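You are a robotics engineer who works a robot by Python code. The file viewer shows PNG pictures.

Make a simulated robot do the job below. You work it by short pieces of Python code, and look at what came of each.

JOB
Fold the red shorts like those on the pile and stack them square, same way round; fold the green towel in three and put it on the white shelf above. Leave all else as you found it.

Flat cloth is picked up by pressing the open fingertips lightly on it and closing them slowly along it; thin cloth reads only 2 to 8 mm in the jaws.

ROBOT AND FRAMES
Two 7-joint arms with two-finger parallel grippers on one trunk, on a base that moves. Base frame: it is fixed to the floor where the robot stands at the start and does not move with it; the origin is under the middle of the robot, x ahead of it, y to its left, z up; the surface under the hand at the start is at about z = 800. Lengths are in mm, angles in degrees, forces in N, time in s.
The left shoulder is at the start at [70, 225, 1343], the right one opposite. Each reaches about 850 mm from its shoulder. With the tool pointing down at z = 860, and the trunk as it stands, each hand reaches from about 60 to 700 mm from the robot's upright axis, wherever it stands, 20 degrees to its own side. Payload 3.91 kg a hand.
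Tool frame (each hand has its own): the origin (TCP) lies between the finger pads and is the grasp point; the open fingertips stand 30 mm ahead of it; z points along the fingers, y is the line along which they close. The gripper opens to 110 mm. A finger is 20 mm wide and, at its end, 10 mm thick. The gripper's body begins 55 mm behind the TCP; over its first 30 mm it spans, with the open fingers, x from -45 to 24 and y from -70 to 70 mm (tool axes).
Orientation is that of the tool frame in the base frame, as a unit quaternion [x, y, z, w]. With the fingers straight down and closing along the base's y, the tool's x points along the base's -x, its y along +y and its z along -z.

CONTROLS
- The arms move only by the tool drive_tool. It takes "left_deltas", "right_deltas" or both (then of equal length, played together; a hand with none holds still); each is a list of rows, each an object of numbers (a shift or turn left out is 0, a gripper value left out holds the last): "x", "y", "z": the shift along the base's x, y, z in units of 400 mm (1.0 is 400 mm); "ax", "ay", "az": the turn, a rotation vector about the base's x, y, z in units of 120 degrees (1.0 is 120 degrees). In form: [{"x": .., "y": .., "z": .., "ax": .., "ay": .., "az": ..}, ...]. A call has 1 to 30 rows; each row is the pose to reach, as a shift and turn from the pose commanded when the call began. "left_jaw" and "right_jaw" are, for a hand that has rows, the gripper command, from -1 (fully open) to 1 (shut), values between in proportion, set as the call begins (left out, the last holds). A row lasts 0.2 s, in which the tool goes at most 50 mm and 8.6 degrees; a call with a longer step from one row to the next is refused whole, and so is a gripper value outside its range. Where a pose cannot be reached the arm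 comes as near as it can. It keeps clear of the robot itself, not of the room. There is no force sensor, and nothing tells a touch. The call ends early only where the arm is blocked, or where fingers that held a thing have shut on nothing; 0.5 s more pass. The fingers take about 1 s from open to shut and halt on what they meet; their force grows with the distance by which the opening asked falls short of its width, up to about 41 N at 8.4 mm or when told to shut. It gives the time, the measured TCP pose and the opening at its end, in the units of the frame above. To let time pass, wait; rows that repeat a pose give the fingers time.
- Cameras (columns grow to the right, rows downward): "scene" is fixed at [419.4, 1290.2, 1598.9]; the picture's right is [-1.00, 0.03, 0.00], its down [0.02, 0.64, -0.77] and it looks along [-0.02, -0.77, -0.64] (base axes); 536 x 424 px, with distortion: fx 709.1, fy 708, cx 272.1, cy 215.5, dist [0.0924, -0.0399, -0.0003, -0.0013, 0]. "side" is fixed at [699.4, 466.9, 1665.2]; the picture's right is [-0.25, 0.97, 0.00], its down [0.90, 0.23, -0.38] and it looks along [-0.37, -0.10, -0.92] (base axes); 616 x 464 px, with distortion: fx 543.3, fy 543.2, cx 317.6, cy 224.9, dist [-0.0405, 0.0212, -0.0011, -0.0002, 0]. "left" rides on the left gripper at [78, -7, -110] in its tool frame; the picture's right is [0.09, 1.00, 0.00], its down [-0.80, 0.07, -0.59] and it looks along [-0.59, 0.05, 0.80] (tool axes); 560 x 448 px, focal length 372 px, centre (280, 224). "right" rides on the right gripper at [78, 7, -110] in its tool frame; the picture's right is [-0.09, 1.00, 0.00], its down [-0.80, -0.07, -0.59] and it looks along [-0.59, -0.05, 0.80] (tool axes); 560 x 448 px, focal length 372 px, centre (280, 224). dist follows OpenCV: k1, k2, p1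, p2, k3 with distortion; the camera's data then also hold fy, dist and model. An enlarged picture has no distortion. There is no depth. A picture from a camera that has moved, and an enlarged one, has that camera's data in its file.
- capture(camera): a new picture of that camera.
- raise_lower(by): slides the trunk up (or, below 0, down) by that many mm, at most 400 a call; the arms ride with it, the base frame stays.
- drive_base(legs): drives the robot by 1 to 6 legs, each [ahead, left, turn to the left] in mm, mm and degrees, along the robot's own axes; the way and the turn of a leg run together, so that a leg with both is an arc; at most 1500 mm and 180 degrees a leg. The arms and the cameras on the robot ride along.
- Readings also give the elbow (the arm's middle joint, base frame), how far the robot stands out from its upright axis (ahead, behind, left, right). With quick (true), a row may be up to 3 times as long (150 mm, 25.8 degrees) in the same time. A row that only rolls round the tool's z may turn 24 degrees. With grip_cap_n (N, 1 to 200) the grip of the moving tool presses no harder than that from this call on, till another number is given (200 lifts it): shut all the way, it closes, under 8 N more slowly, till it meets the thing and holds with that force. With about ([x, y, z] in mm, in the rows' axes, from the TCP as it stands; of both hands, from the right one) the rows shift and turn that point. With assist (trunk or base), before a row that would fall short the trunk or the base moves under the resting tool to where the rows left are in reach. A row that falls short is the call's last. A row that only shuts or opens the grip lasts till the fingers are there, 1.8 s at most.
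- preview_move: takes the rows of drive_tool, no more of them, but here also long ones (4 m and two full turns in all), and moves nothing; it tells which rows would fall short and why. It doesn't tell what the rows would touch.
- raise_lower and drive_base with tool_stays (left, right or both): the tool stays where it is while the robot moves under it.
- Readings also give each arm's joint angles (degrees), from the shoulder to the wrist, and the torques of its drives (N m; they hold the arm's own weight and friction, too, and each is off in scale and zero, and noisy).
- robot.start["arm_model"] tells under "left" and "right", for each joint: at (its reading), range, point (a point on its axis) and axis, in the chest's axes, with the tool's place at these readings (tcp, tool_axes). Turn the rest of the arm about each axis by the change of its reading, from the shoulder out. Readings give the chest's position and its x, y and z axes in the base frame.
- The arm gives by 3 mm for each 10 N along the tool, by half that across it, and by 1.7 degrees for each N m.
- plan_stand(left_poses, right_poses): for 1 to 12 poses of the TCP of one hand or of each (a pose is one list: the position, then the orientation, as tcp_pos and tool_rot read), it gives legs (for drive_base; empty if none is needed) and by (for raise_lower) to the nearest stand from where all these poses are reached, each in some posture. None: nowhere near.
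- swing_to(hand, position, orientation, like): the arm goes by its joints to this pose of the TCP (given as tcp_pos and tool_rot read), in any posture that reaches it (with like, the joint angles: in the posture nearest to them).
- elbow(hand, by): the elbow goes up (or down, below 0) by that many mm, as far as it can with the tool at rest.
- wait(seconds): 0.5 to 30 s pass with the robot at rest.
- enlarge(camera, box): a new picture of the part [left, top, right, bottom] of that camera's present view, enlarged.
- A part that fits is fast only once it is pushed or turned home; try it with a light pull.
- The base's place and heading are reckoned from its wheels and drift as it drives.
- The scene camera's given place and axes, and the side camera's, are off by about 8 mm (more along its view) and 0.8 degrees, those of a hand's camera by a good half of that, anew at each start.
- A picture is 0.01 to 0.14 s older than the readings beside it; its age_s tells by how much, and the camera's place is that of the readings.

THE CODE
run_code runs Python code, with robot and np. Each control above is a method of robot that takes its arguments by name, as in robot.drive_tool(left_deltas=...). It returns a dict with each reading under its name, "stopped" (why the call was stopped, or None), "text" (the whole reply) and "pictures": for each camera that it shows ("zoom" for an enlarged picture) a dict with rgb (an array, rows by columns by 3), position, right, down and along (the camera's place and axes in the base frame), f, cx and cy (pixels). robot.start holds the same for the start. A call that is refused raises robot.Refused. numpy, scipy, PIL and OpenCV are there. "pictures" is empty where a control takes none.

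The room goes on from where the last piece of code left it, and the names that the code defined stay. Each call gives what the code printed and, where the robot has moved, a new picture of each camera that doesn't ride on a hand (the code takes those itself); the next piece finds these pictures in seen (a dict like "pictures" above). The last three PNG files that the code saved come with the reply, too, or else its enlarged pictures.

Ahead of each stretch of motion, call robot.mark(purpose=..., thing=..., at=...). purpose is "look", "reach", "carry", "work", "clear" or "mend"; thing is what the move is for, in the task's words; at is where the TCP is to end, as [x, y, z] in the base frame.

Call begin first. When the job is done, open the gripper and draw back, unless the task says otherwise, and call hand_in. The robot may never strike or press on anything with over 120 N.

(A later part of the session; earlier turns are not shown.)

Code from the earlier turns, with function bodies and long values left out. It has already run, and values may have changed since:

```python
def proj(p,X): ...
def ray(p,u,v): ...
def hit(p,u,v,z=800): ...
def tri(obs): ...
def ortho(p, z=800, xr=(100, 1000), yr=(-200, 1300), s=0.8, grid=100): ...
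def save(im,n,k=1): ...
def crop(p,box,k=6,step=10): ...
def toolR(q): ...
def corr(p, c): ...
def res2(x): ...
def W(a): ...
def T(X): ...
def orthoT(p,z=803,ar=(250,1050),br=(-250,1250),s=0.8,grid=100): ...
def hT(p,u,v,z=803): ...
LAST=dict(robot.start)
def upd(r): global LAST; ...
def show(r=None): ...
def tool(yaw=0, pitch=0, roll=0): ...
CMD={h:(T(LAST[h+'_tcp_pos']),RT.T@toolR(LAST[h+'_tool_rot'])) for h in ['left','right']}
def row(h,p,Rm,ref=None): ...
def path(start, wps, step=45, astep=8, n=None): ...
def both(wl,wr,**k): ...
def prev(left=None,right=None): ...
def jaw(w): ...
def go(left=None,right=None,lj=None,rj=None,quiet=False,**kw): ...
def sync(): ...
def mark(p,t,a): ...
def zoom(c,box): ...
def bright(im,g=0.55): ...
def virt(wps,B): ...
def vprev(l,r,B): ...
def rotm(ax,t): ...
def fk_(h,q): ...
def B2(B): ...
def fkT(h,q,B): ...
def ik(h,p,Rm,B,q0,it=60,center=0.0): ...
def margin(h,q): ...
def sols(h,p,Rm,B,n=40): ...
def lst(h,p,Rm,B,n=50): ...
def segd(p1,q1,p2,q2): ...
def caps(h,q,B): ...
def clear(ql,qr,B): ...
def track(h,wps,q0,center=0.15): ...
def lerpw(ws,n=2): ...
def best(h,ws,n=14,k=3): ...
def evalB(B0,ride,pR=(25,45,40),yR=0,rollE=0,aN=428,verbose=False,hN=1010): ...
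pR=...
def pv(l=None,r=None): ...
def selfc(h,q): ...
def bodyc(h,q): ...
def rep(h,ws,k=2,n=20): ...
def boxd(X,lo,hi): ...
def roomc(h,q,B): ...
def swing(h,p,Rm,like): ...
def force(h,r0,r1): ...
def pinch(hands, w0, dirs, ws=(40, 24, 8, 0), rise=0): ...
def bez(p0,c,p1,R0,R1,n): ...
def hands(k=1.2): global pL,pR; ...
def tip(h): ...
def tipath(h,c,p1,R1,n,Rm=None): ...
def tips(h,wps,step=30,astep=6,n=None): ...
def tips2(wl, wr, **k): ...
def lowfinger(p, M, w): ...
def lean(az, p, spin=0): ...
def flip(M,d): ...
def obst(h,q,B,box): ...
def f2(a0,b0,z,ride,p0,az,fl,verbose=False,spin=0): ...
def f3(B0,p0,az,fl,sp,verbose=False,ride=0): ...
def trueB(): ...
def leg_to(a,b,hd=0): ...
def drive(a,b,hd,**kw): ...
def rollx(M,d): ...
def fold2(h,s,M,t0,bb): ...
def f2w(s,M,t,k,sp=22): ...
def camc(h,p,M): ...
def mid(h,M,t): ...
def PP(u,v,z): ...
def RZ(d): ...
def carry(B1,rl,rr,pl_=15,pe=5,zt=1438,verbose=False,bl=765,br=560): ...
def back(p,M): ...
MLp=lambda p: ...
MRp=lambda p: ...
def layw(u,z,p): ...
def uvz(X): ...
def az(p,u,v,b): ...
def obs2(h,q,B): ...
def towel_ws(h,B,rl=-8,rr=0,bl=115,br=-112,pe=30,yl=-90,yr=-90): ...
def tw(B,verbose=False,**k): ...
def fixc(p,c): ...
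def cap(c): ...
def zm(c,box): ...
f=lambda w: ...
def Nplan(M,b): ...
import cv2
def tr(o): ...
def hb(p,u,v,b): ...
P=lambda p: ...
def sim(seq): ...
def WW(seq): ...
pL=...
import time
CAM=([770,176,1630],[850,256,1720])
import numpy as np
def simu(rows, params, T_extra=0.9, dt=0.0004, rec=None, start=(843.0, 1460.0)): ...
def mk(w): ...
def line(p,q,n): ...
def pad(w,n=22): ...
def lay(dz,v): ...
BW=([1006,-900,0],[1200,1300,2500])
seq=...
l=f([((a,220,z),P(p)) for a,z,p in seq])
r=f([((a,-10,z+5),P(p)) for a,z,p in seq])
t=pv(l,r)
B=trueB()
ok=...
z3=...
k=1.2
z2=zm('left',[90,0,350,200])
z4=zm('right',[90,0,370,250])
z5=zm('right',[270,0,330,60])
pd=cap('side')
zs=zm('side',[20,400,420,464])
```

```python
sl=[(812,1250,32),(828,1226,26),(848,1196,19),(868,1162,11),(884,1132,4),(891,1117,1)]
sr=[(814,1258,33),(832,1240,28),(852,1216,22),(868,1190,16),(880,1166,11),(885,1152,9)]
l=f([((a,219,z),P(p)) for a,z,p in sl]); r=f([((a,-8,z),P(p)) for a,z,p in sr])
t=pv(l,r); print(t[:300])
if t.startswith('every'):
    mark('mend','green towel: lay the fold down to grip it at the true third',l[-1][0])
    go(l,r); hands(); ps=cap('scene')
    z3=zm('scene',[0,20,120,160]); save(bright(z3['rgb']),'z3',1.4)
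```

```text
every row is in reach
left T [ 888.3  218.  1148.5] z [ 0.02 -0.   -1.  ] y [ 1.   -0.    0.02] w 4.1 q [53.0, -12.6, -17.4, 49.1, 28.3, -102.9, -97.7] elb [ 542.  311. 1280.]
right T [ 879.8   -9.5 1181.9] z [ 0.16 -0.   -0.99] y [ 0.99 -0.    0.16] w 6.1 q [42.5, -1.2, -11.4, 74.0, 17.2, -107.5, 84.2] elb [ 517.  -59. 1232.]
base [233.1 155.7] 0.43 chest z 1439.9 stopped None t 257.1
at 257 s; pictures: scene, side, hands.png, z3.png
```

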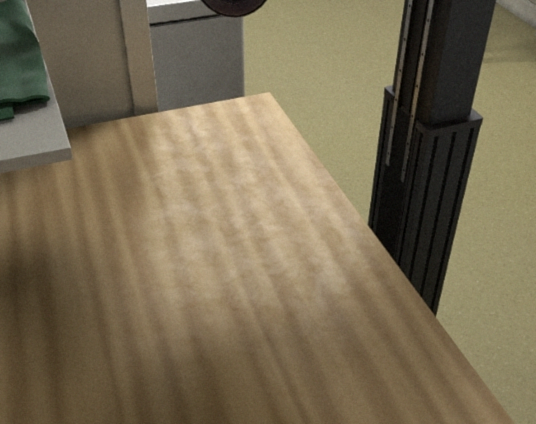

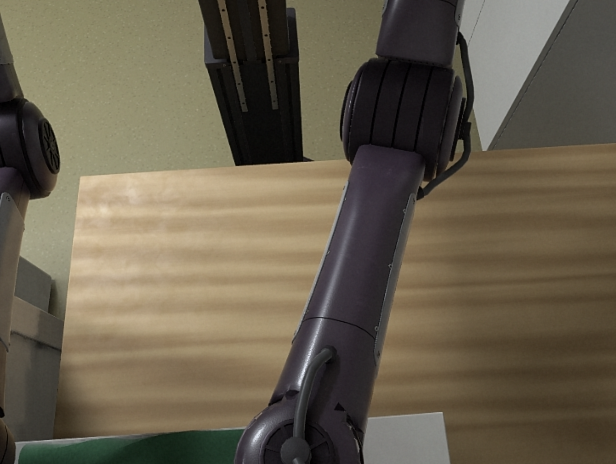

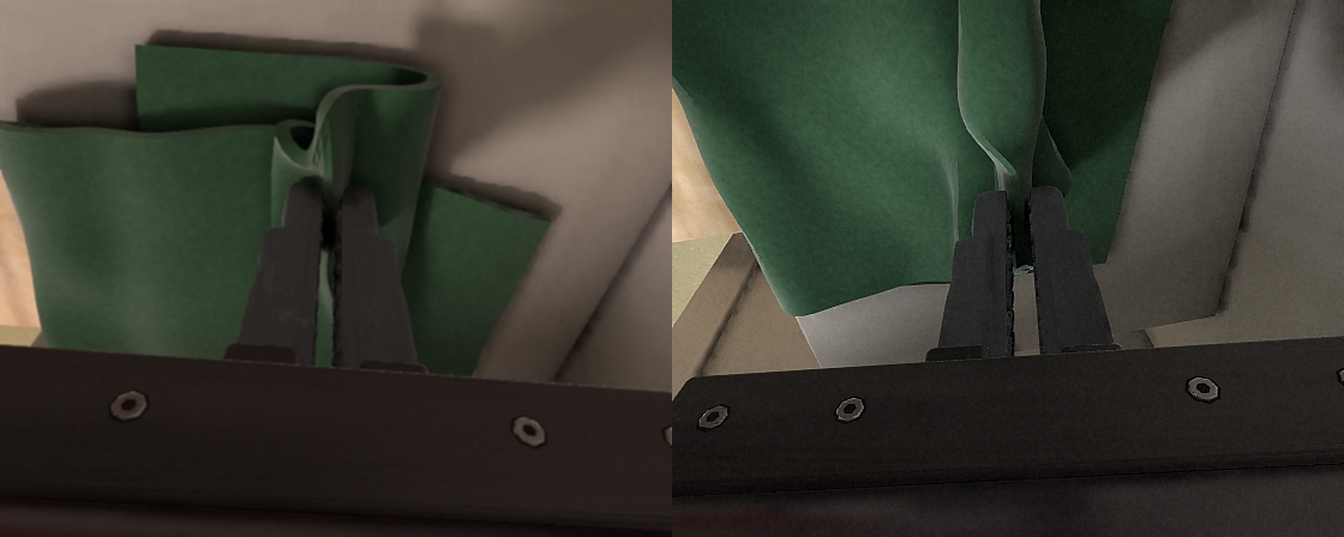

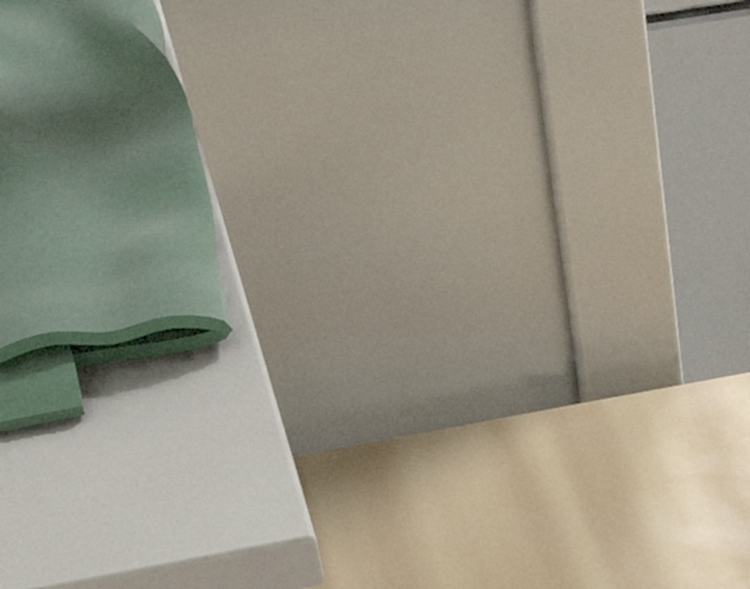

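```python
l=f([((905,219,1118),P(4)),((919,219,1118),P(8))]); r=f([((893,-8,1152),P(10)),((902,-8,1152),P(12))])
go(l,r,quiet=True)
l=f([((a,219,z),P(p)) for a,z,p in [(920,1118,9),(930,1117,12),(942,1117,16),(945,1132,16),(935,1150,12)]])
t=pv(l,None); print(t[:200])
if t.startswith('every'):
    go(l,None,lj=20); hands()
```

```text
every row is in reach
left T [ 926.5  218.3 1180.1] z [ 0.22  0.   -0.98] y [ 0.98 -0.    0.22] w 20.1 q [55.1, -13.0, -17.2, 50.0, 29.9, -94.5, -99.2] elb [ 548.  309. 1289.]
right T [ 895.3   -9.3 1182. ] z [ 0.21  0.   -0.98] y [ 0.98 -0.    0.21] w 6.1 q [43.5, -1.8, -10.7, 72.0, 17.2, -103.7, 83.8] elb [ 521.  -56. 1236.]
base [233.1 155.7] 0.43 chest z 1440.1 stopped None t 259.7
at 260 s; pictures: scene, side, hands.png
```

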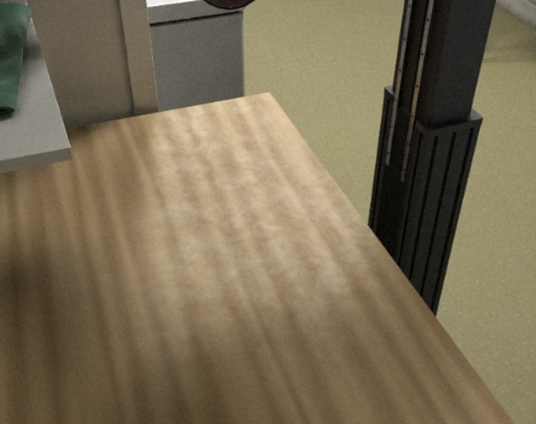

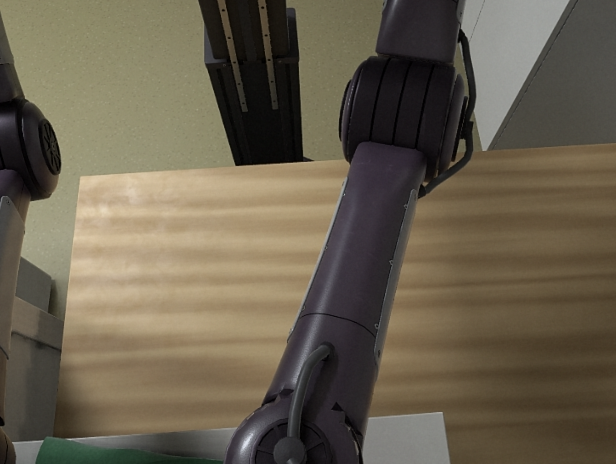

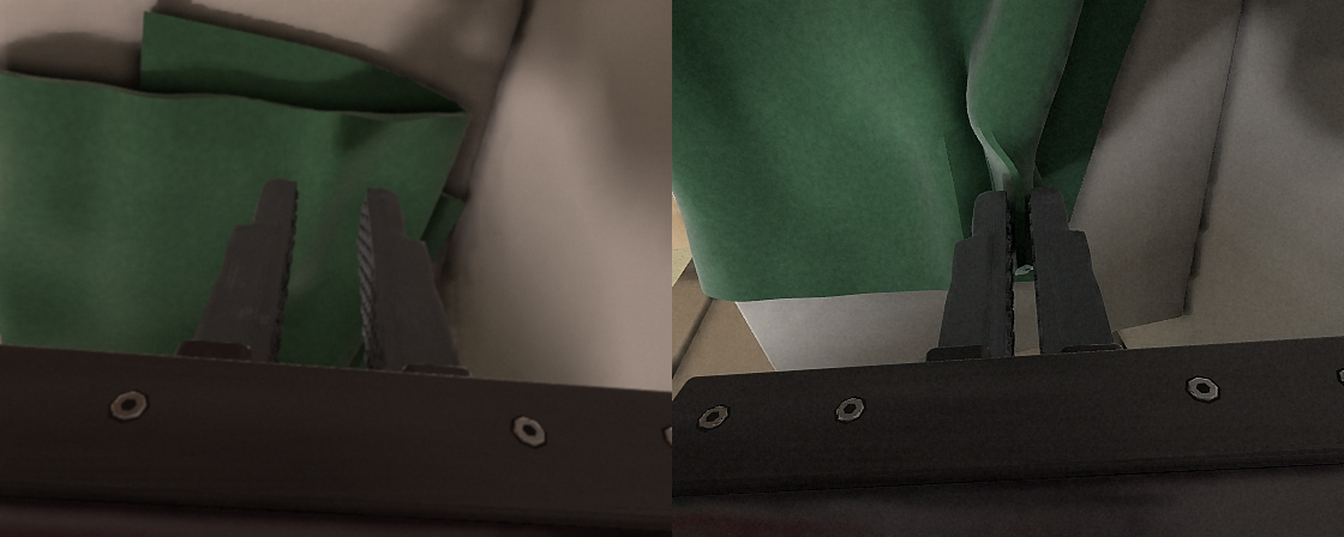

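```python
k=1.2
print('ridge L',[hT(pL,u/k,v/k,1110)[:2].tolist() for u,v in [(470,114),(445,185),(420,240),(352,355)]])
print('bottom L',[hT(pL,u/k,v/k,1101)[:2].tolist() for u,v in [(463,200),(438,265),(357,362)]])
print('flap',[hT(pL,u/k,v/k,1103)[:2].tolist() for u,v in [(145,13),(141,88),(300,45)]])
print('top side',[hT(pL,u/k,v/k,1110)[:2].tolist() for u,v in [(3,73),(140,93),(300,108)]])
print('wall L',[hT(pL,u/k,v/k,1098)[:2].tolist() for u,v in [(530,3),(470,190)]])
print('far R',[hT(pR,(u-672)/k,v/k,1101)[:2].tolist() for u,v in [(1145,3),(1105,120),(1072,220)]],'side',[hT(pR,(u-672)/k,v/k,1105)[:2].tolist() for u,v in [(705,295),(820,296),(945,289),(1025,281)]])
pd=cap('side'); ps=cap('scene')
print('near',[hT(pd,u,v,1108)[:2].tolist() for u,v in [(42,438),(130,449),(215,461)]])
z3=zm('scene',[0,20,120,160]); save(bright(z3['rgb']),'z3',1.2)
z2=zm('left',[200,40,440,320]); save(bright(z2['rgb']),'z2',1.8)
```

```text
ridge L [[998.1, 236.3], [995.1, 205.5], [989.4, 177.1], [964.8, 102.0]]
bottom L [[1011.6, 192.9], [1007.9, 154.7], [972.0, 85.1]]
flap [[880.5, 263.3], [875.7, 240.4], [930.1, 256.6]]
top side [[837.9, 245.5], [876.2, 240.8], [929.9, 237.1]]
wall L [[1017.9, 274.5], [1015.6, 196.6]]
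far R [[966.9, 42.4], [952.7, 0.2], [937.6, -46.5]] side [[767.8, -47.1], [813.2, -59.5], [870.4, -69.8], [910.9, -74.9]]
near [[771.6, -46.7], [786.9, 39.1], [802.8, 120.4]]
at 260 s; pictures: z3.png, z2.png
```

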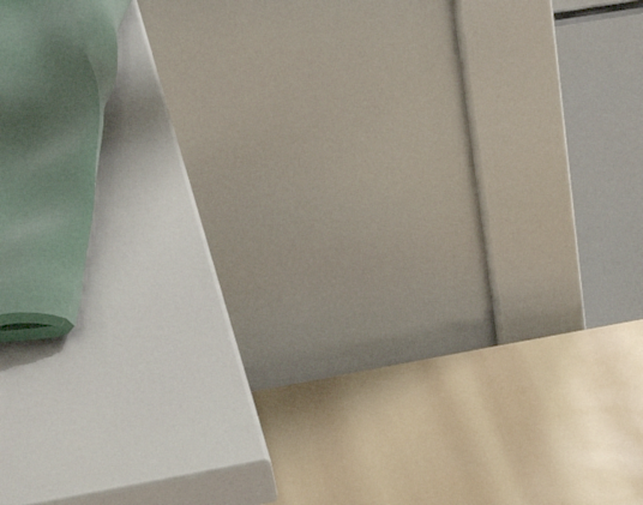

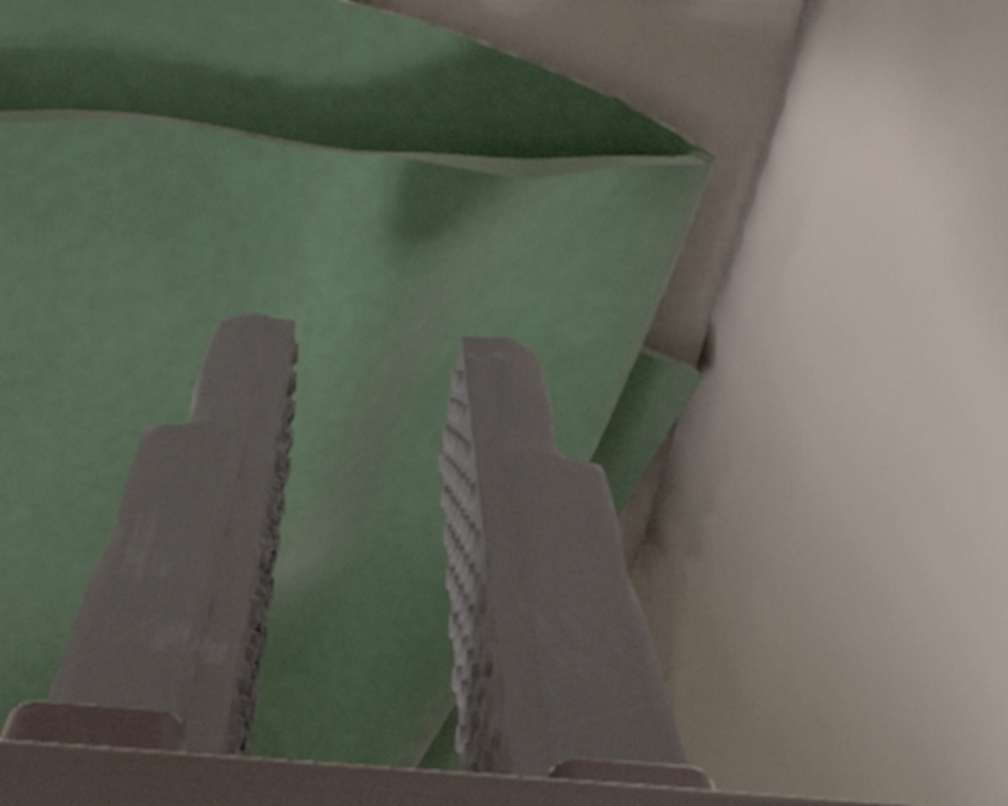

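```python
ME=tool(-3,13,-4.5)
l=f(path((tip('left'),CMD['left'][1]),[((922,221,1156),tool(-45,16,0)),((930,222,1146),tool(-10,14,-3)),((941,222,1126),ME)],step=25,astep=8))
t=pv(l,None); print(len(l),t[:300])
B=trueB(); qs,em=track('left',[(p,M,B) for p,M in l],np.array(LAST['left_joint angles']),center=0)
cor=np.array([[x,y,z] for x in (-45,24) for y in (-70,70) for z in (-55,-85,-110)])
print(round(em,1),qs[-1].round(),min(obst('left',q,B,BW) for q in qs),'body max a',max((p+cor@M.T)[:,0].max() for p,M in l).round())
if t.startswith('every'):
    mark('mend','green towel: pinch the top layer at the true third',(935,222,1137))
    go(l,None,lj=48); pL=cap('left')
    im=bright(pL['rgb']).copy(); c,M=CMD['left']; tp=tip('left')
    for s in (-1,1):
        Pp=[tp+M@np.array([x,s*y,0])+[0,0,-18] for x,y in [(-10,24),(10,24),(10,34),(-10,34)]]
        cv2.polylines(im,[np.array([proj(pL,W(q)) for q in Pp]).round().astype(np.int32)],True,(255,255,0),1)
    save(im,'l',1.8)
```

```text
12 every row is in reach
0.4 [ 62. -20.   0.  34.  56. -79. -43.] 15 body max a 988.0
left T [ 932.6  224.1 1155.7] z [ 0.22 -0.07 -0.97] y [ 0.05  1.   -0.06] w 48.1 q [54.3, -9.0, -4.7, 48.3, -31.5, -89.3, 38.7] elb [ 549.  333. 1283.]
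right T [ 895.5   -9.  1182.2] z [ 0.21  0.   -0.98] y [ 0.98 -0.    0.21] w 6.1 q [43.5, -1.8, -10.7, 72.1, 17.2, -103.8, 83.8] elb [ 521.  -56. 1236.]
base [233.1 155.7] 0.43 chest z 1439.7 stopped None t 264.5
at 264 s; pictures: scene, side, l.png
```

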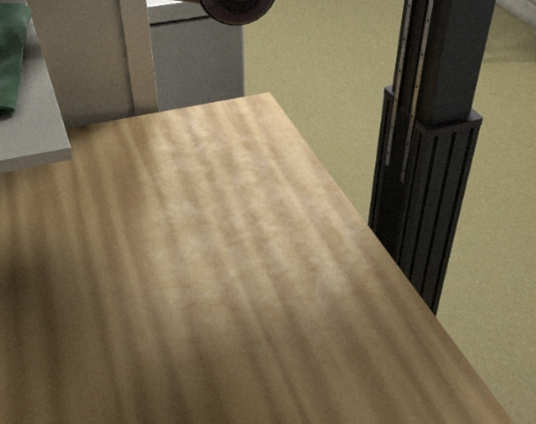

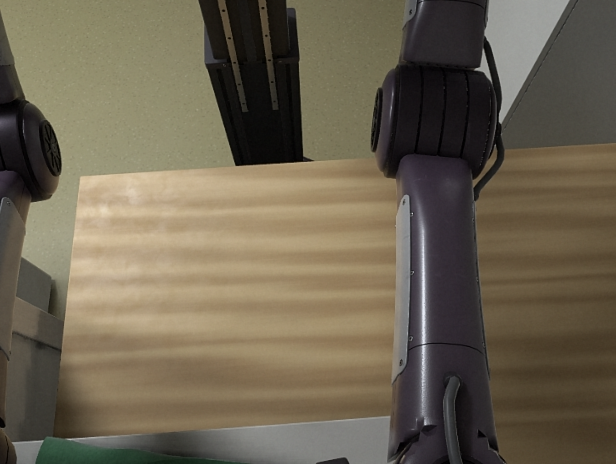

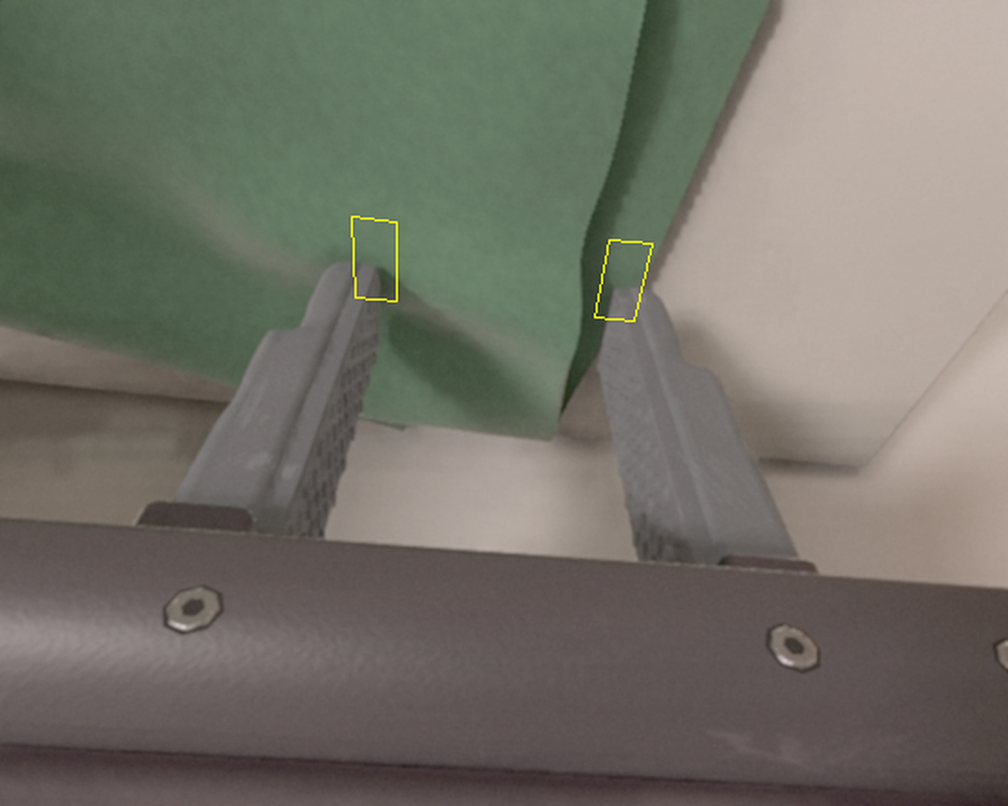

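```python
print('ridge corner',tr([(z2,712/1.8,157/1.8),(pL,556/1.8,437/1.8)]))
# height of the two side edges: intersect the curves seen from both poses
def curve_z(pa,A,pb,Bp):
    out=[]
    for u,v in A:
        best=None
        for z in np.arange(1096,1135,0.5):
            X=hit(pa,u,v,z); q=proj(pb,X); Bq=np.array(Bp,float)
            d=min(np.linalg.norm(q-(a+np.clip((q-a)@(b-a)/((b-a)@(b-a)),0,1)*(b-a))) for a,b in zip(Bq,Bq[1:]))
            if best is None or d<best[0]: best=(d,T(X).round(1))
        out.append((round(best[0],1),best[1].tolist()))
    return out
topB=[(u/1.8,v/1.8) for u,v in [(645,3),(630,90),(610,170),(583,240),(578,330),(563,400)]]
flB=[(u/1.8,v/1.8) for u,v in [(770,3),(715,130),(660,250),(597,352)]]
print('top',curve_z(z2,[(u/1.8,v/1.8) for u,v in [(100,111),(250,135),(380,152),(520,158)]],pL,topB))
print('flap',curve_z(z2,[(u/1.8,v/1.8) for u,v in [(360,3),(500,52),(620,100)]],pL,flB))
```

```text
ridge corner ([994.3, 239.5, 1114.9], [[-2.3, -5.0], [-2.5, 1.8]])
top [(np.float64(0.3), [900.6, 242.9, 1116.5]), (np.float64(0.2), [921.2, 240.2, 1116.5]), (np.float64(0.2), [938.6, 240.5, 1124.0]), (np.float64(0.2), [959.6, 240.1, 1124.0])]
flap [(np.float64(0.2), [938.0, 256.3, 1106.5]), (np.float64(0.1), [960.6, 250.3, 1105.5]), (np.float64(22.5), [986.5, 241.5, 1096.0])]
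at 264 s; pictures: none, as the robot has not moved
```

```python
ME=tool(-3,13,-2.5)
l=f([((942,222,1117),ME),((942,222,1108.5),ME)])
go(l,None,quiet=True); print((T(LAST['left_tcp_pos'])-CMD['left'][0]).round(1))
pinch(['left'],48,{'left':[-0.05,-0.9,0.03]},ws=(30,14,0))
pL=cap('left'); save(bright(pL['rgb']),'l',1.8)
```

```text
[-1.9 -0.1  2.5]
30 [(28.1, [933.6, 214.7, 1140.4])]
14 [(14.3, [933.1, 209.5, 1140.5])]
0 [(4.8, [932.8, 203.1, 1141.2])]
at 269 s; pictures: scene, side, l.png
```

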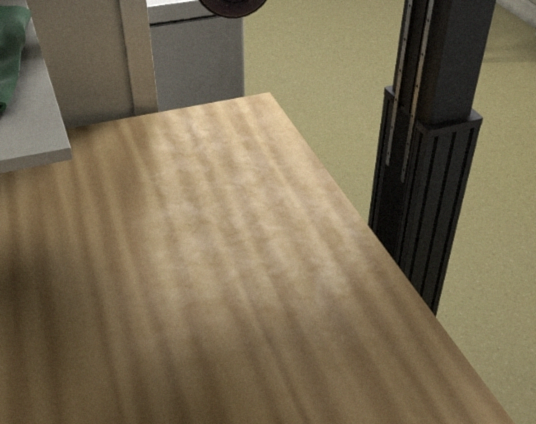

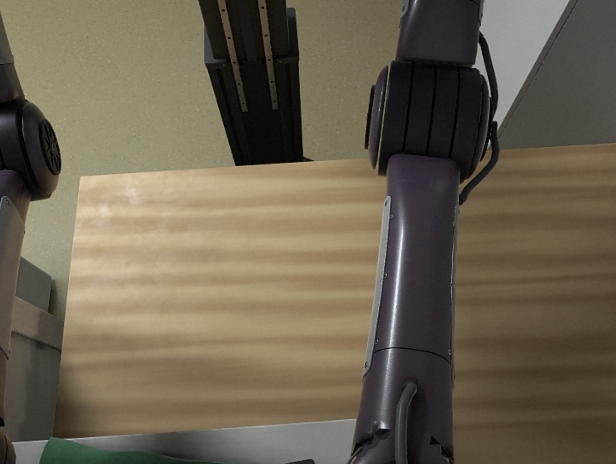

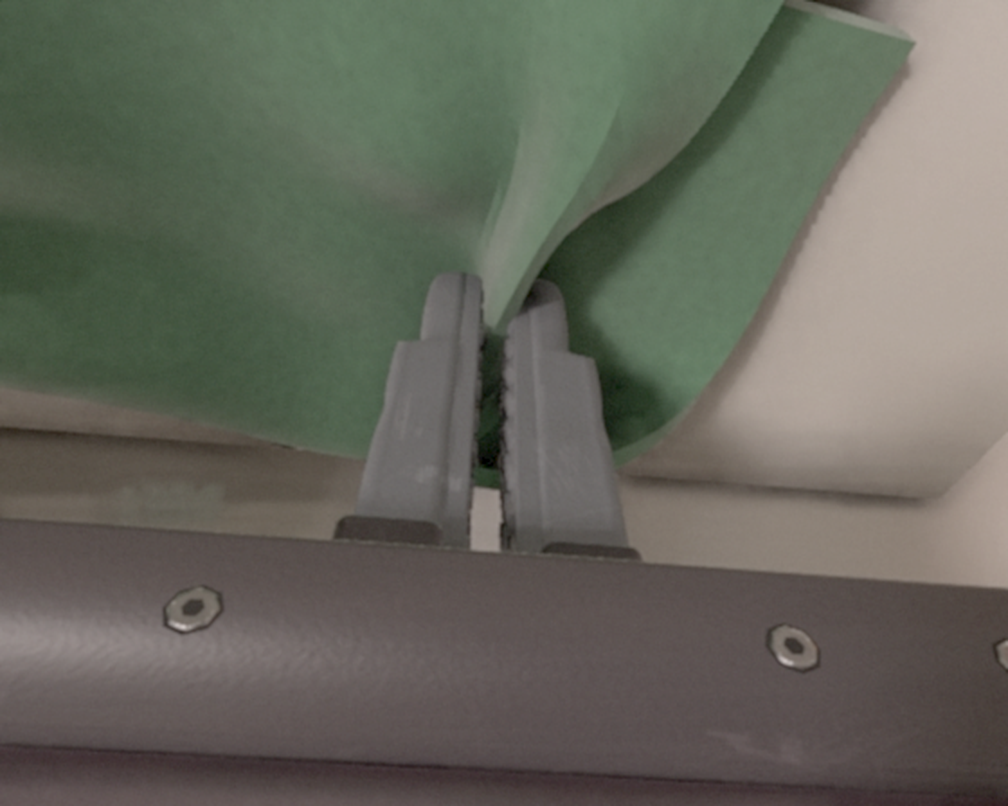

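```python
Q=lambda p:tool(0,p,0)
wl=[((925,207,1160),tool(-2,15,-1)),((875,215,1240),Q(28)),((822,219,1315),Q(44))]
wr=[((897,-9,1175),P(15)),((868,-9,1243),P(28)),((822,-9,1315),P(44))]
l,r=tips2(wl,wr,step=28)
t=pv(l,r); print(len(l),t[:300]); B=trueB(); ok=True
for h,w in (('left',l),('right',r)):
    qs,em=track(h,[(p,M,B) for p,M in w],np.array(LAST[h+'_joint angles']),center=0)
    c=[round(min(obs2(h,q,B)[i] for q in qs)) for i in range(3)]+[min(obst(h,q,B,bx) for q in qs) for bx in (CAM,)]
    print(h,round(em,1),qs[-1].round(),c); ok&=min(c)>25
if t.startswith('every') and ok:
    mark('mend','green towel: let it hang square',l[-1][0])
    go(l,r); hands(); ps=cap('scene')
    z3=zm('scene',[0,0,120,160]); save(bright(z3['rgb']),'z3',1.6)
```

```text
10 every row is in reach
left 0.0 [  33.   -8.  -15.  111.  -39. -106.   51.] [355, 103, 346, 134]
right 0.3 [  31.   11.  -20.  119.   21. -104.   92.] [72, 122, 338, 211]
left T [ 798.7  218.2 1337. ] z [ 0.69  0.   -0.72] y [-0.  1.  0.] w 4.4 q [33.6, -8.7, -15.1, 111.4, -39.3, -107.2, 51.4] elb [ 477.  331. 1205.]
right T [ 798.4  -10.1 1337.6] z [ 0.69  0.   -0.72] y [0.72 0.   0.69] w 6.1 q [30.9, 10.9, -19.4, 119.9, 21.5, -104.6, 90.7] elb [ 468. -119. 1196.]
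base [233.1 155.7] 0.43 chest z 1440.3 stopped None t 272.0
at 273 s; pictures: scene, side, hands.png, z3.png
```

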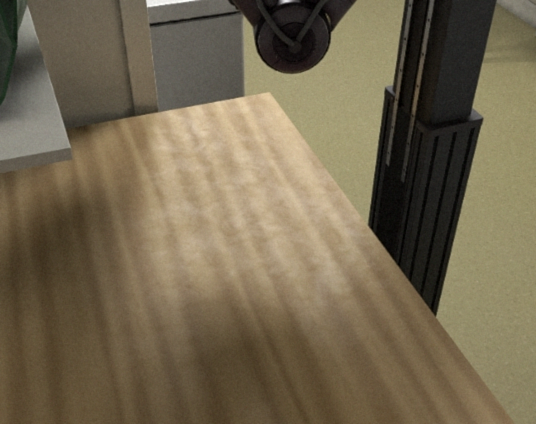

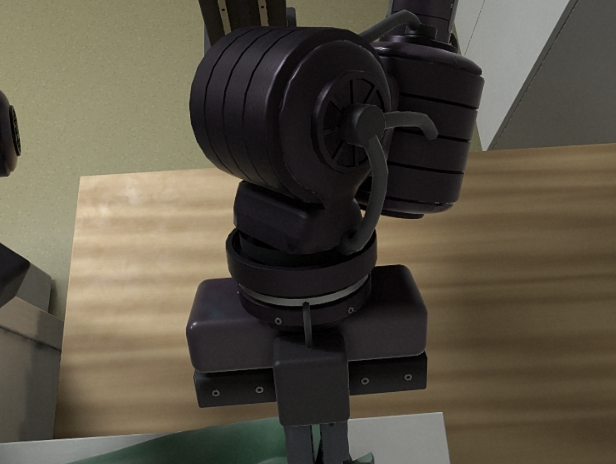

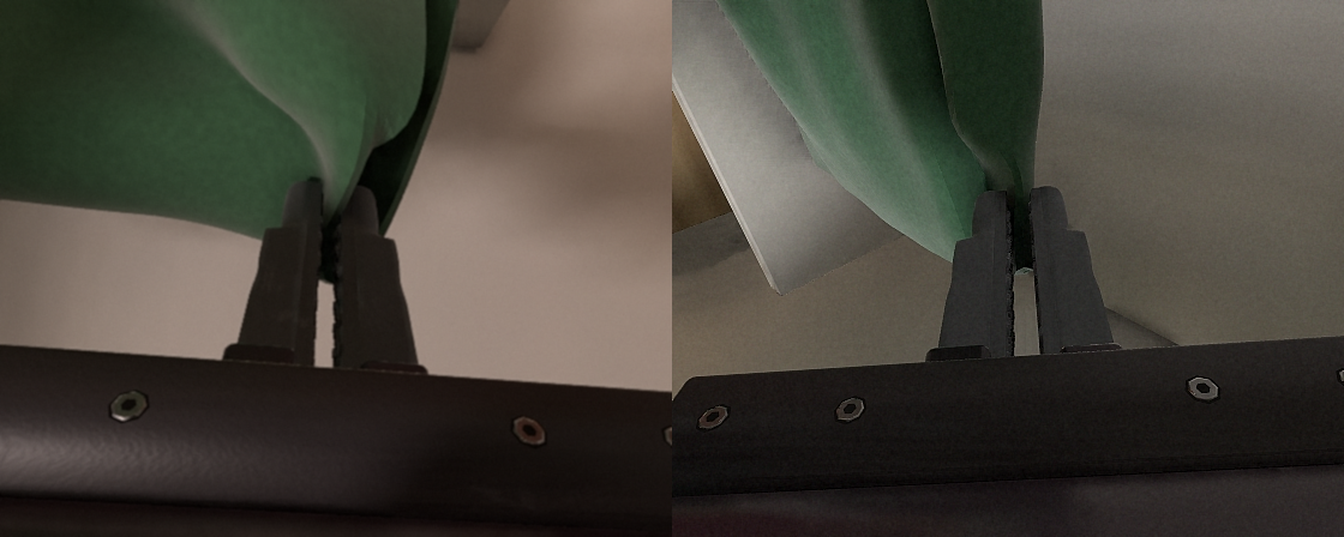

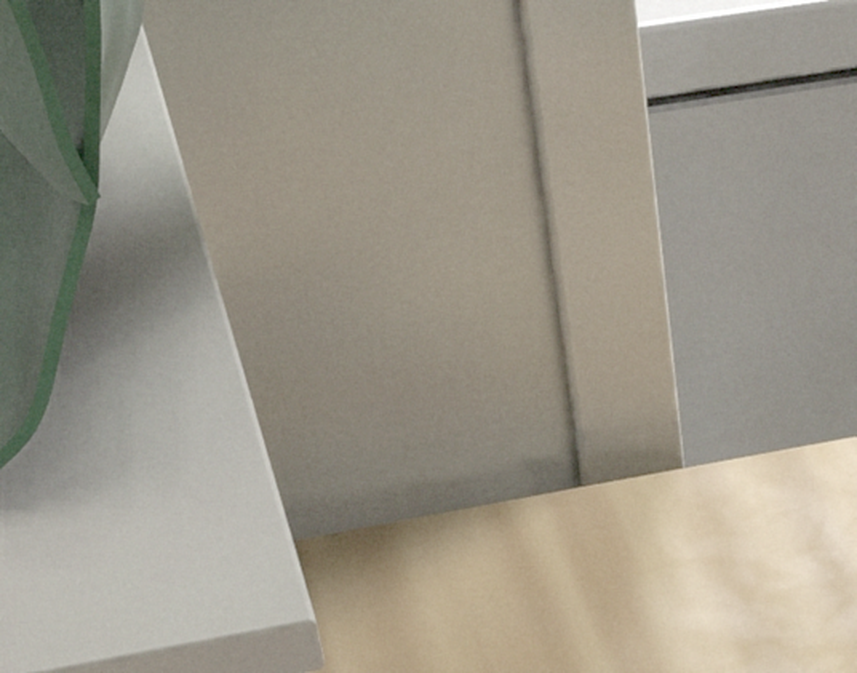

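```python
pd=cap('side'); zs=zm('side',[300,404,400,464]); save(bright(zs['rgb']),'zs',1.5)
z2=zm('left',[250,0,450,220]); save(bright(z2['rgb']),'z2',1.7)
for b in (240,255,270): print(b,'flap corner',hb(z3,97/1.6,200/1.6,b),'base',[hb(z3,u/1.6,v/1.6,b)[[0,2]].round().tolist() for u,v in [(95,3),(88,215),(40,410),(3,462)]])
```

```text
240 flap corner [ 805.6  240.  1186. ] base [[794.0, 1244.0], [809.0, 1182.0], [836.0, 1122.0], [850.0, 1106.0]]
255 flap corner [ 805.7  255.  1193.2] base [[794.0, 1251.0], [809.0, 1189.0], [835.0, 1130.0], [849.0, 1115.0]]
270 flap corner [ 805.7  270.  1200.5] base [[794.0, 1257.0], [809.0, 1196.0], [835.0, 1138.0], [849.0, 1123.0]]
at 273 s; pictures: zs.png, z2.png
```

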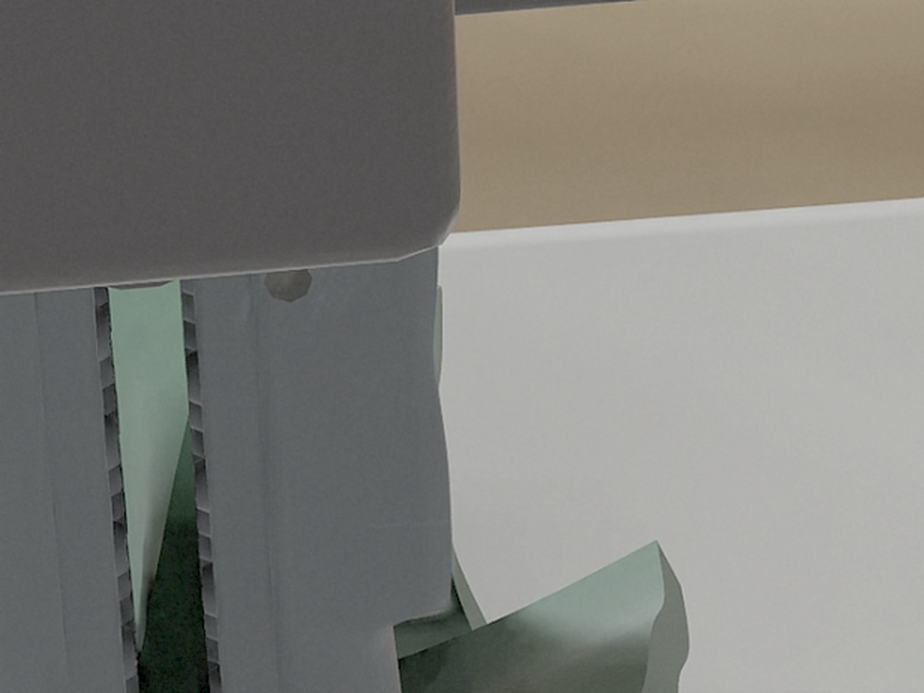

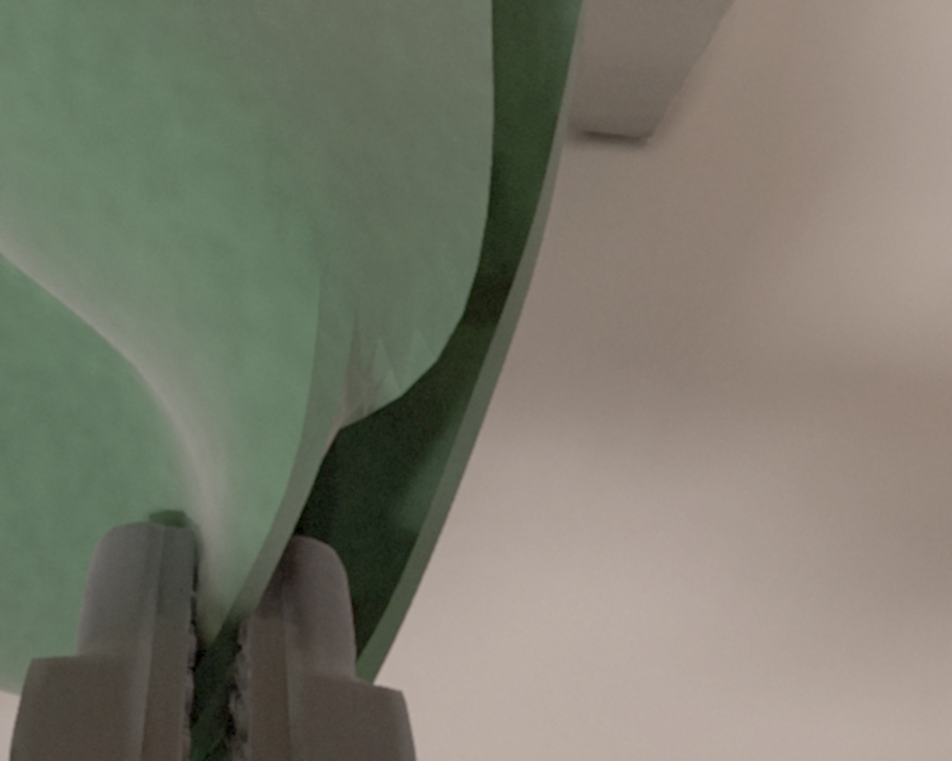

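```python
print('flap corner',tr([(zs,657/1.5,542/1.5),(z3,97/1.6,200/1.6)]))
baseS=[(u/1.6,v/1.6) for u,v in [(95,3),(92,150),(88,215),(62,320),(40,410),(3,462)]]
def curve_any(pa,A,pb,Bp,zs_):
    out=[]
    for u,v in A:
        best=None
        for z in zs_:
            X=hit(pa,u,v,z); q=proj(pb,X); Bq=np.array(Bp,float)
            d=min(np.linalg.norm(q-(a+np.clip((q-a)@(b-a)/((b-a)@(b-a)),0,1)*(b-a))) for a,b in zip(Bq,Bq[1:]))
            if best is None or d<best[0]: best=(d,T(X).round(1))
        out.append((round(float(best[0]),1),best[1].tolist()))
    return out
print('base edge',curve_any(zs,[(452/1.5,545/1.5),(483/1.5,622/1.5),(441/1.5,350/1.5)],z3,baseS,np.arange(1100,1300,1.)))
def ha(p,u,v,a):
    o=T(p['position']); d=T(p['position']+ray(p,u,v))-o; return (o+d*(a-o[0])/d[0]).round(1).tolist()
for a in (830,850,870): print(a,'flap edge',[ha(z2,u/1.7,v/1.7,a) for u,v in [(583,3),(545,230),(460,490),(372,680)]])
print('top edge',[ha(z2,u/1.7,v/1.7,800) for u,v in [(492,3),(488,200),(465,315)]])
k=1.2
print('right loop',[hT(pR,(u-672)/k,v/k,1120)[:2].tolist() for u,v in [(718,3),(770,80),(803,135)]])
```

```text
flap corner ([805.0, 260.7, 1195.9], [[0.7, 5.3], [1.5, -0.2]])
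base edge [(0.0, [803.3, 242.4, 1205.0]), (0.4, [809.9, 245.8, 1183.0]), (12.2, [788.7, 240.7, 1245.0])]
830 flap edge [[830.0, 262.5, 1224.1], [830.0, 258.2, 1257.8], [830.0, 248.3, 1294.1], [830.0, 238.5, 1319.1]]
850 flap edge [[850.0, 269.0, 1206.0], [850.0, 264.1, 1244.3], [850.0, 252.9, 1285.5], [850.0, 241.8, 1313.8]]
870 flap edge [[870.0, 275.5, 1188.0], [870.0, 270.0, 1230.8], [870.0, 257.5, 1276.9], [870.0, 245.0, 1308.6]]
top edge [[800.0, 243.0, 1252.3], [800.0, 243.3, 1275.3], [800.0, 241.3, 1288.4]]
right loop [[804.9, 52.4], [815.5, 12.7], [822.4, -21.7]]
at 273 s; pictures: none, as the robot has not moved
```

```python
wl=[((822,220,1390),Q(57)),((822,220,1458),Q(68))]
wr=[((828,-8,1390),P(58)),((828,-8,1458),P(69))]
l,r=tips2(wl,wr,step=28)
t=pv(l,r); print(len(l),t[:300]); B=trueB(); ok=True
for h,w in (('left',l),('right',r)):
    qs,em=track(h,[(p,M,B) for p,M in w],np.array(LAST[h+'_joint angles']),center=0)
    c=[round(min(obs2(h,q,B)[i] for q in qs)) for i in range(3)]+[min(obst(h,q,B,bx) for q in qs) for bx in (CAM,)]
    print(h,round(em,1),qs[-1].round(),c); ok&=min(c)>25
if t.startswith('every') and ok:
    go(l,r); time.sleep(1.0); hands(); ps=cap('scene')
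    z3=zm('scene',[0,0,90,120]); save(bright(z3['rgb']),'z3',1.6)
```

```text
6 every row is in reach
left 0.0 [ 46.   1. -20. 118. -41. -99.  60.] [366, 225, 351, 92]
right 0.0 [ 40.  15. -22. 125.  21. -93.  95.] [37, 237, 343, 152]
left T [ 792.9  219.8 1469.7] z [ 0.92  0.   -0.38] y [-0.  1.  0.] w 4.4 q [46.3, 0.2, -20.7, 118.7, -41.2, -100.9, 60.0] elb [ 527.  375. 1247.]
right T [ 798.5   -9.  1469.2] z [ 0.93  0.   -0.36] y [0.36 0.   0.93] w 6.1 q [39.7, 14.9, -21.2, 126.4, 21.5, -94.3, 94.0] elb [ 502. -139. 1228.]
base [233.1 155.7] 0.43 chest z 1440.2 stopped None t 275.5
at 277 s; pictures: scene, side, hands.png, z3.png
```

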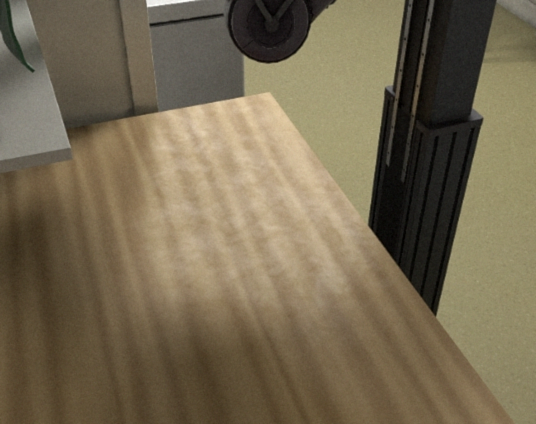

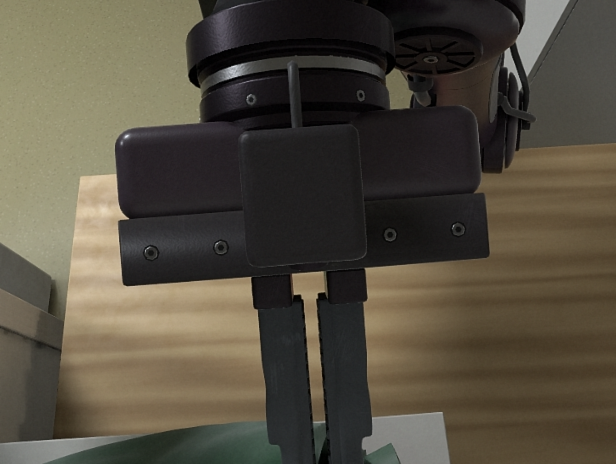

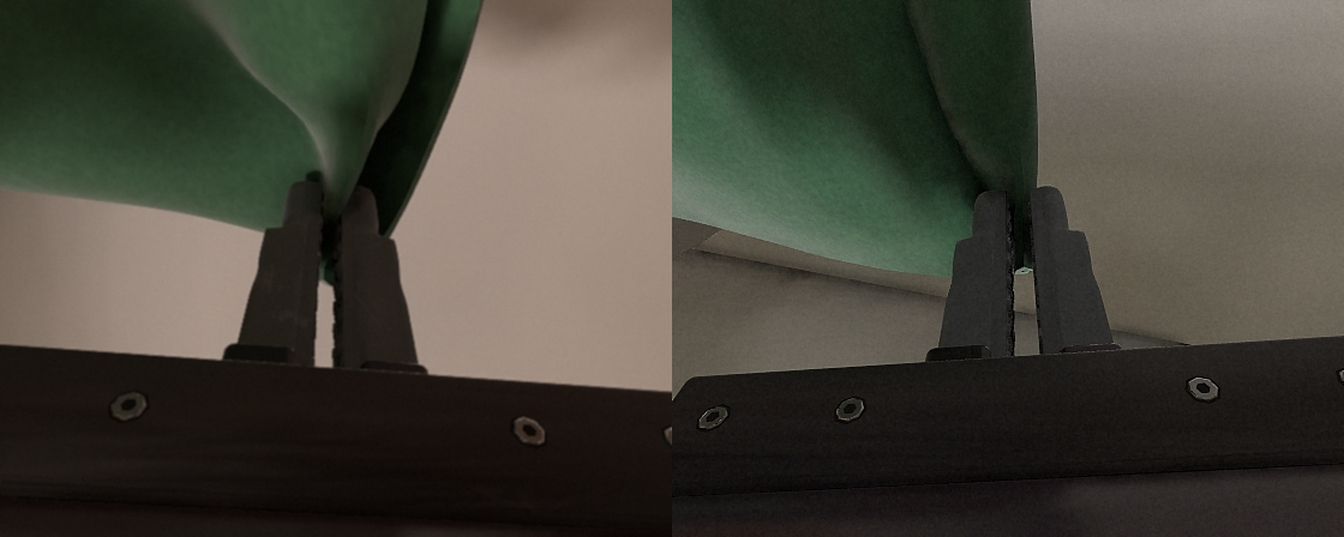

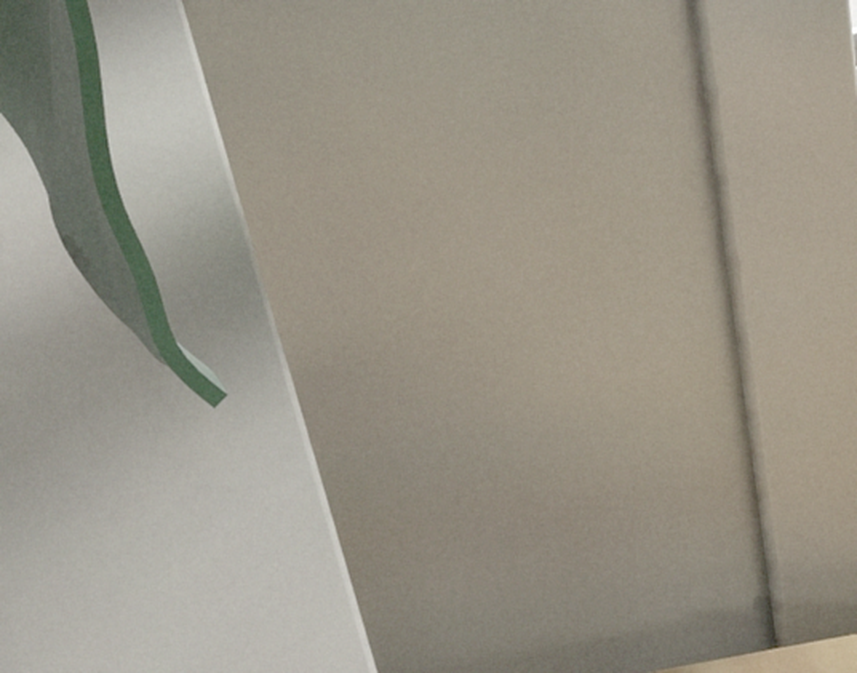

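```python
pd=cap('side'); zs=zm('side',[20,380,420,464]); save(bright(zs['rgb']),'zs',1.8)
for b in (230,245,260): print(b,[hb(z3,u/1.6,v/1.6,b)[[0,2]].round().tolist() for u,v in [(222,400),(168,345),(108,200),(80,3)]])
print('edge z1150',[hT(z3,u/1.6,v/1.6,1150)[:2].round().tolist() for u,v in [(160,360),(110,310),(58,235),(45,180),(3,115)]])
print(tip('left'),tip('right'))
```

```text
230 [[793.0, 1145.0], [802.0, 1161.0], [807.0, 1197.0], [803.0, 1241.0]]
245 [[793.0, 1153.0], [802.0, 1168.0], [807.0, 1204.0], [803.0, 1248.0]]
260 [[793.0, 1161.0], [802.0, 1176.0], [807.0, 1211.0], [803.0, 1254.0]]
edge z1150 [[804.0, 215.0], [812.0, 187.0], [820.0, 144.0], [820.0, 113.0], [827.0, 72.0]]
[ 822.  220. 1458.] [ 828.   -8. 1458.]
at 277 s; pictures: zs.png
```

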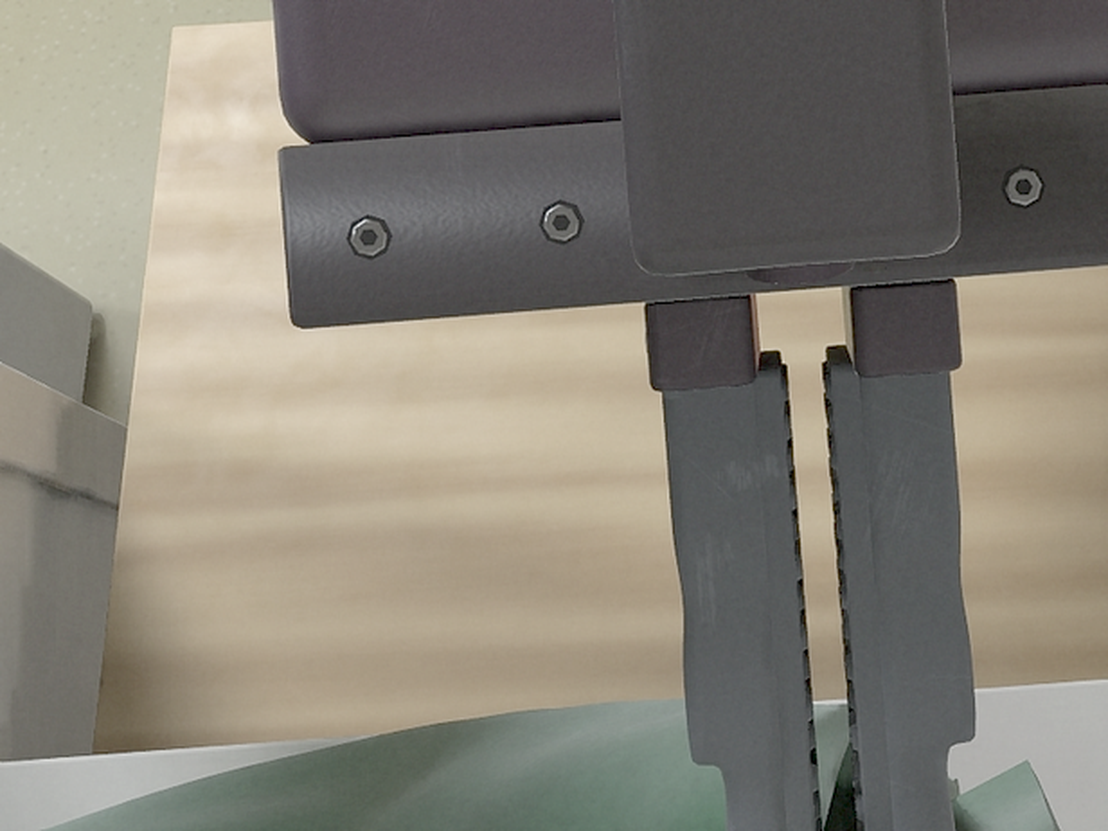

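```python
seq=[(845,1452,70),(875,1448,71),(908,1444,72),(941,1441,73),(966,1439,74),(978,1438,74),(950,1421,70),(920,1400,65),(897,1372,59),(874,1344,53),(852,1316,47),(830,1288,41),(808,1261,36)]
off=[-2,3,7,10,11,11,13,14,15,15,15,15,15]
l=f([((a+o,220,z),Q(p-1)) for (a,z,p),o in zip(seq,off)]); r=f([((a,-8,z),P(p)) for a,z,p in seq])
t=pv(l,r); print(t[:200]); B=trueB(); ok=True
for h,w in (('left',l),('right',r)):
    qs,em=track(h,[(p,M,B) for p,M in w],np.array(LAST[h+'_joint angles']),center=0)
    c=[round(min(obs2(h,q,B)[i] for q in qs)) for i in range(3)]+[min(obst(h,q,B,bx) for q in qs) for bx in (CAM,BW)]
    print(h,round(em,1),qs[-1].round(),c); ok&=min(c)>25
if t.startswith('every') and ok:
    mark('work','green towel: lay its bottom third flat on the white shelf',l[-1][0])
    go(l,r); hands(); ps=cap('scene')
    z3=zm('scene',[0,0,120,160]); save(bright(z3['rgb']),'z3',1.4)
```

```text
every row is in reach
left 0.1 [  32.  -17.   -5.  103.  -57. -110.   59.] [367, 212, 351, 76, 82]
right 0.0 [  27.   10.  -20.  117.   21. -106.   91.] [43, 194, 326, 148, 83]
left T [ 803.5  220.3 1286. ] z [ 0.57  0.01 -0.82] y [-0.01  1.    0.  ] w 4.4 q [31.7, -3.1, -21.3, 107.7, -15.4, -106.2, 35.8] elb [ 470.  357. 1195.]
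right T [ 788.2   -8.4 1285.5] z [ 0.59 -0.   -0.81] y [ 0.81 -0.    0.59] w 4.6 q [25.7, 8.9, -17.8, 118.2, 17.0, -106.2, 93.2] elb [ 446. -110. 1181.]
base [233.1 155.7] 0.43 chest z 1440.1 stopped None t 281.2
at 282 s; pictures: scene, side, hands.png, z3.png
```

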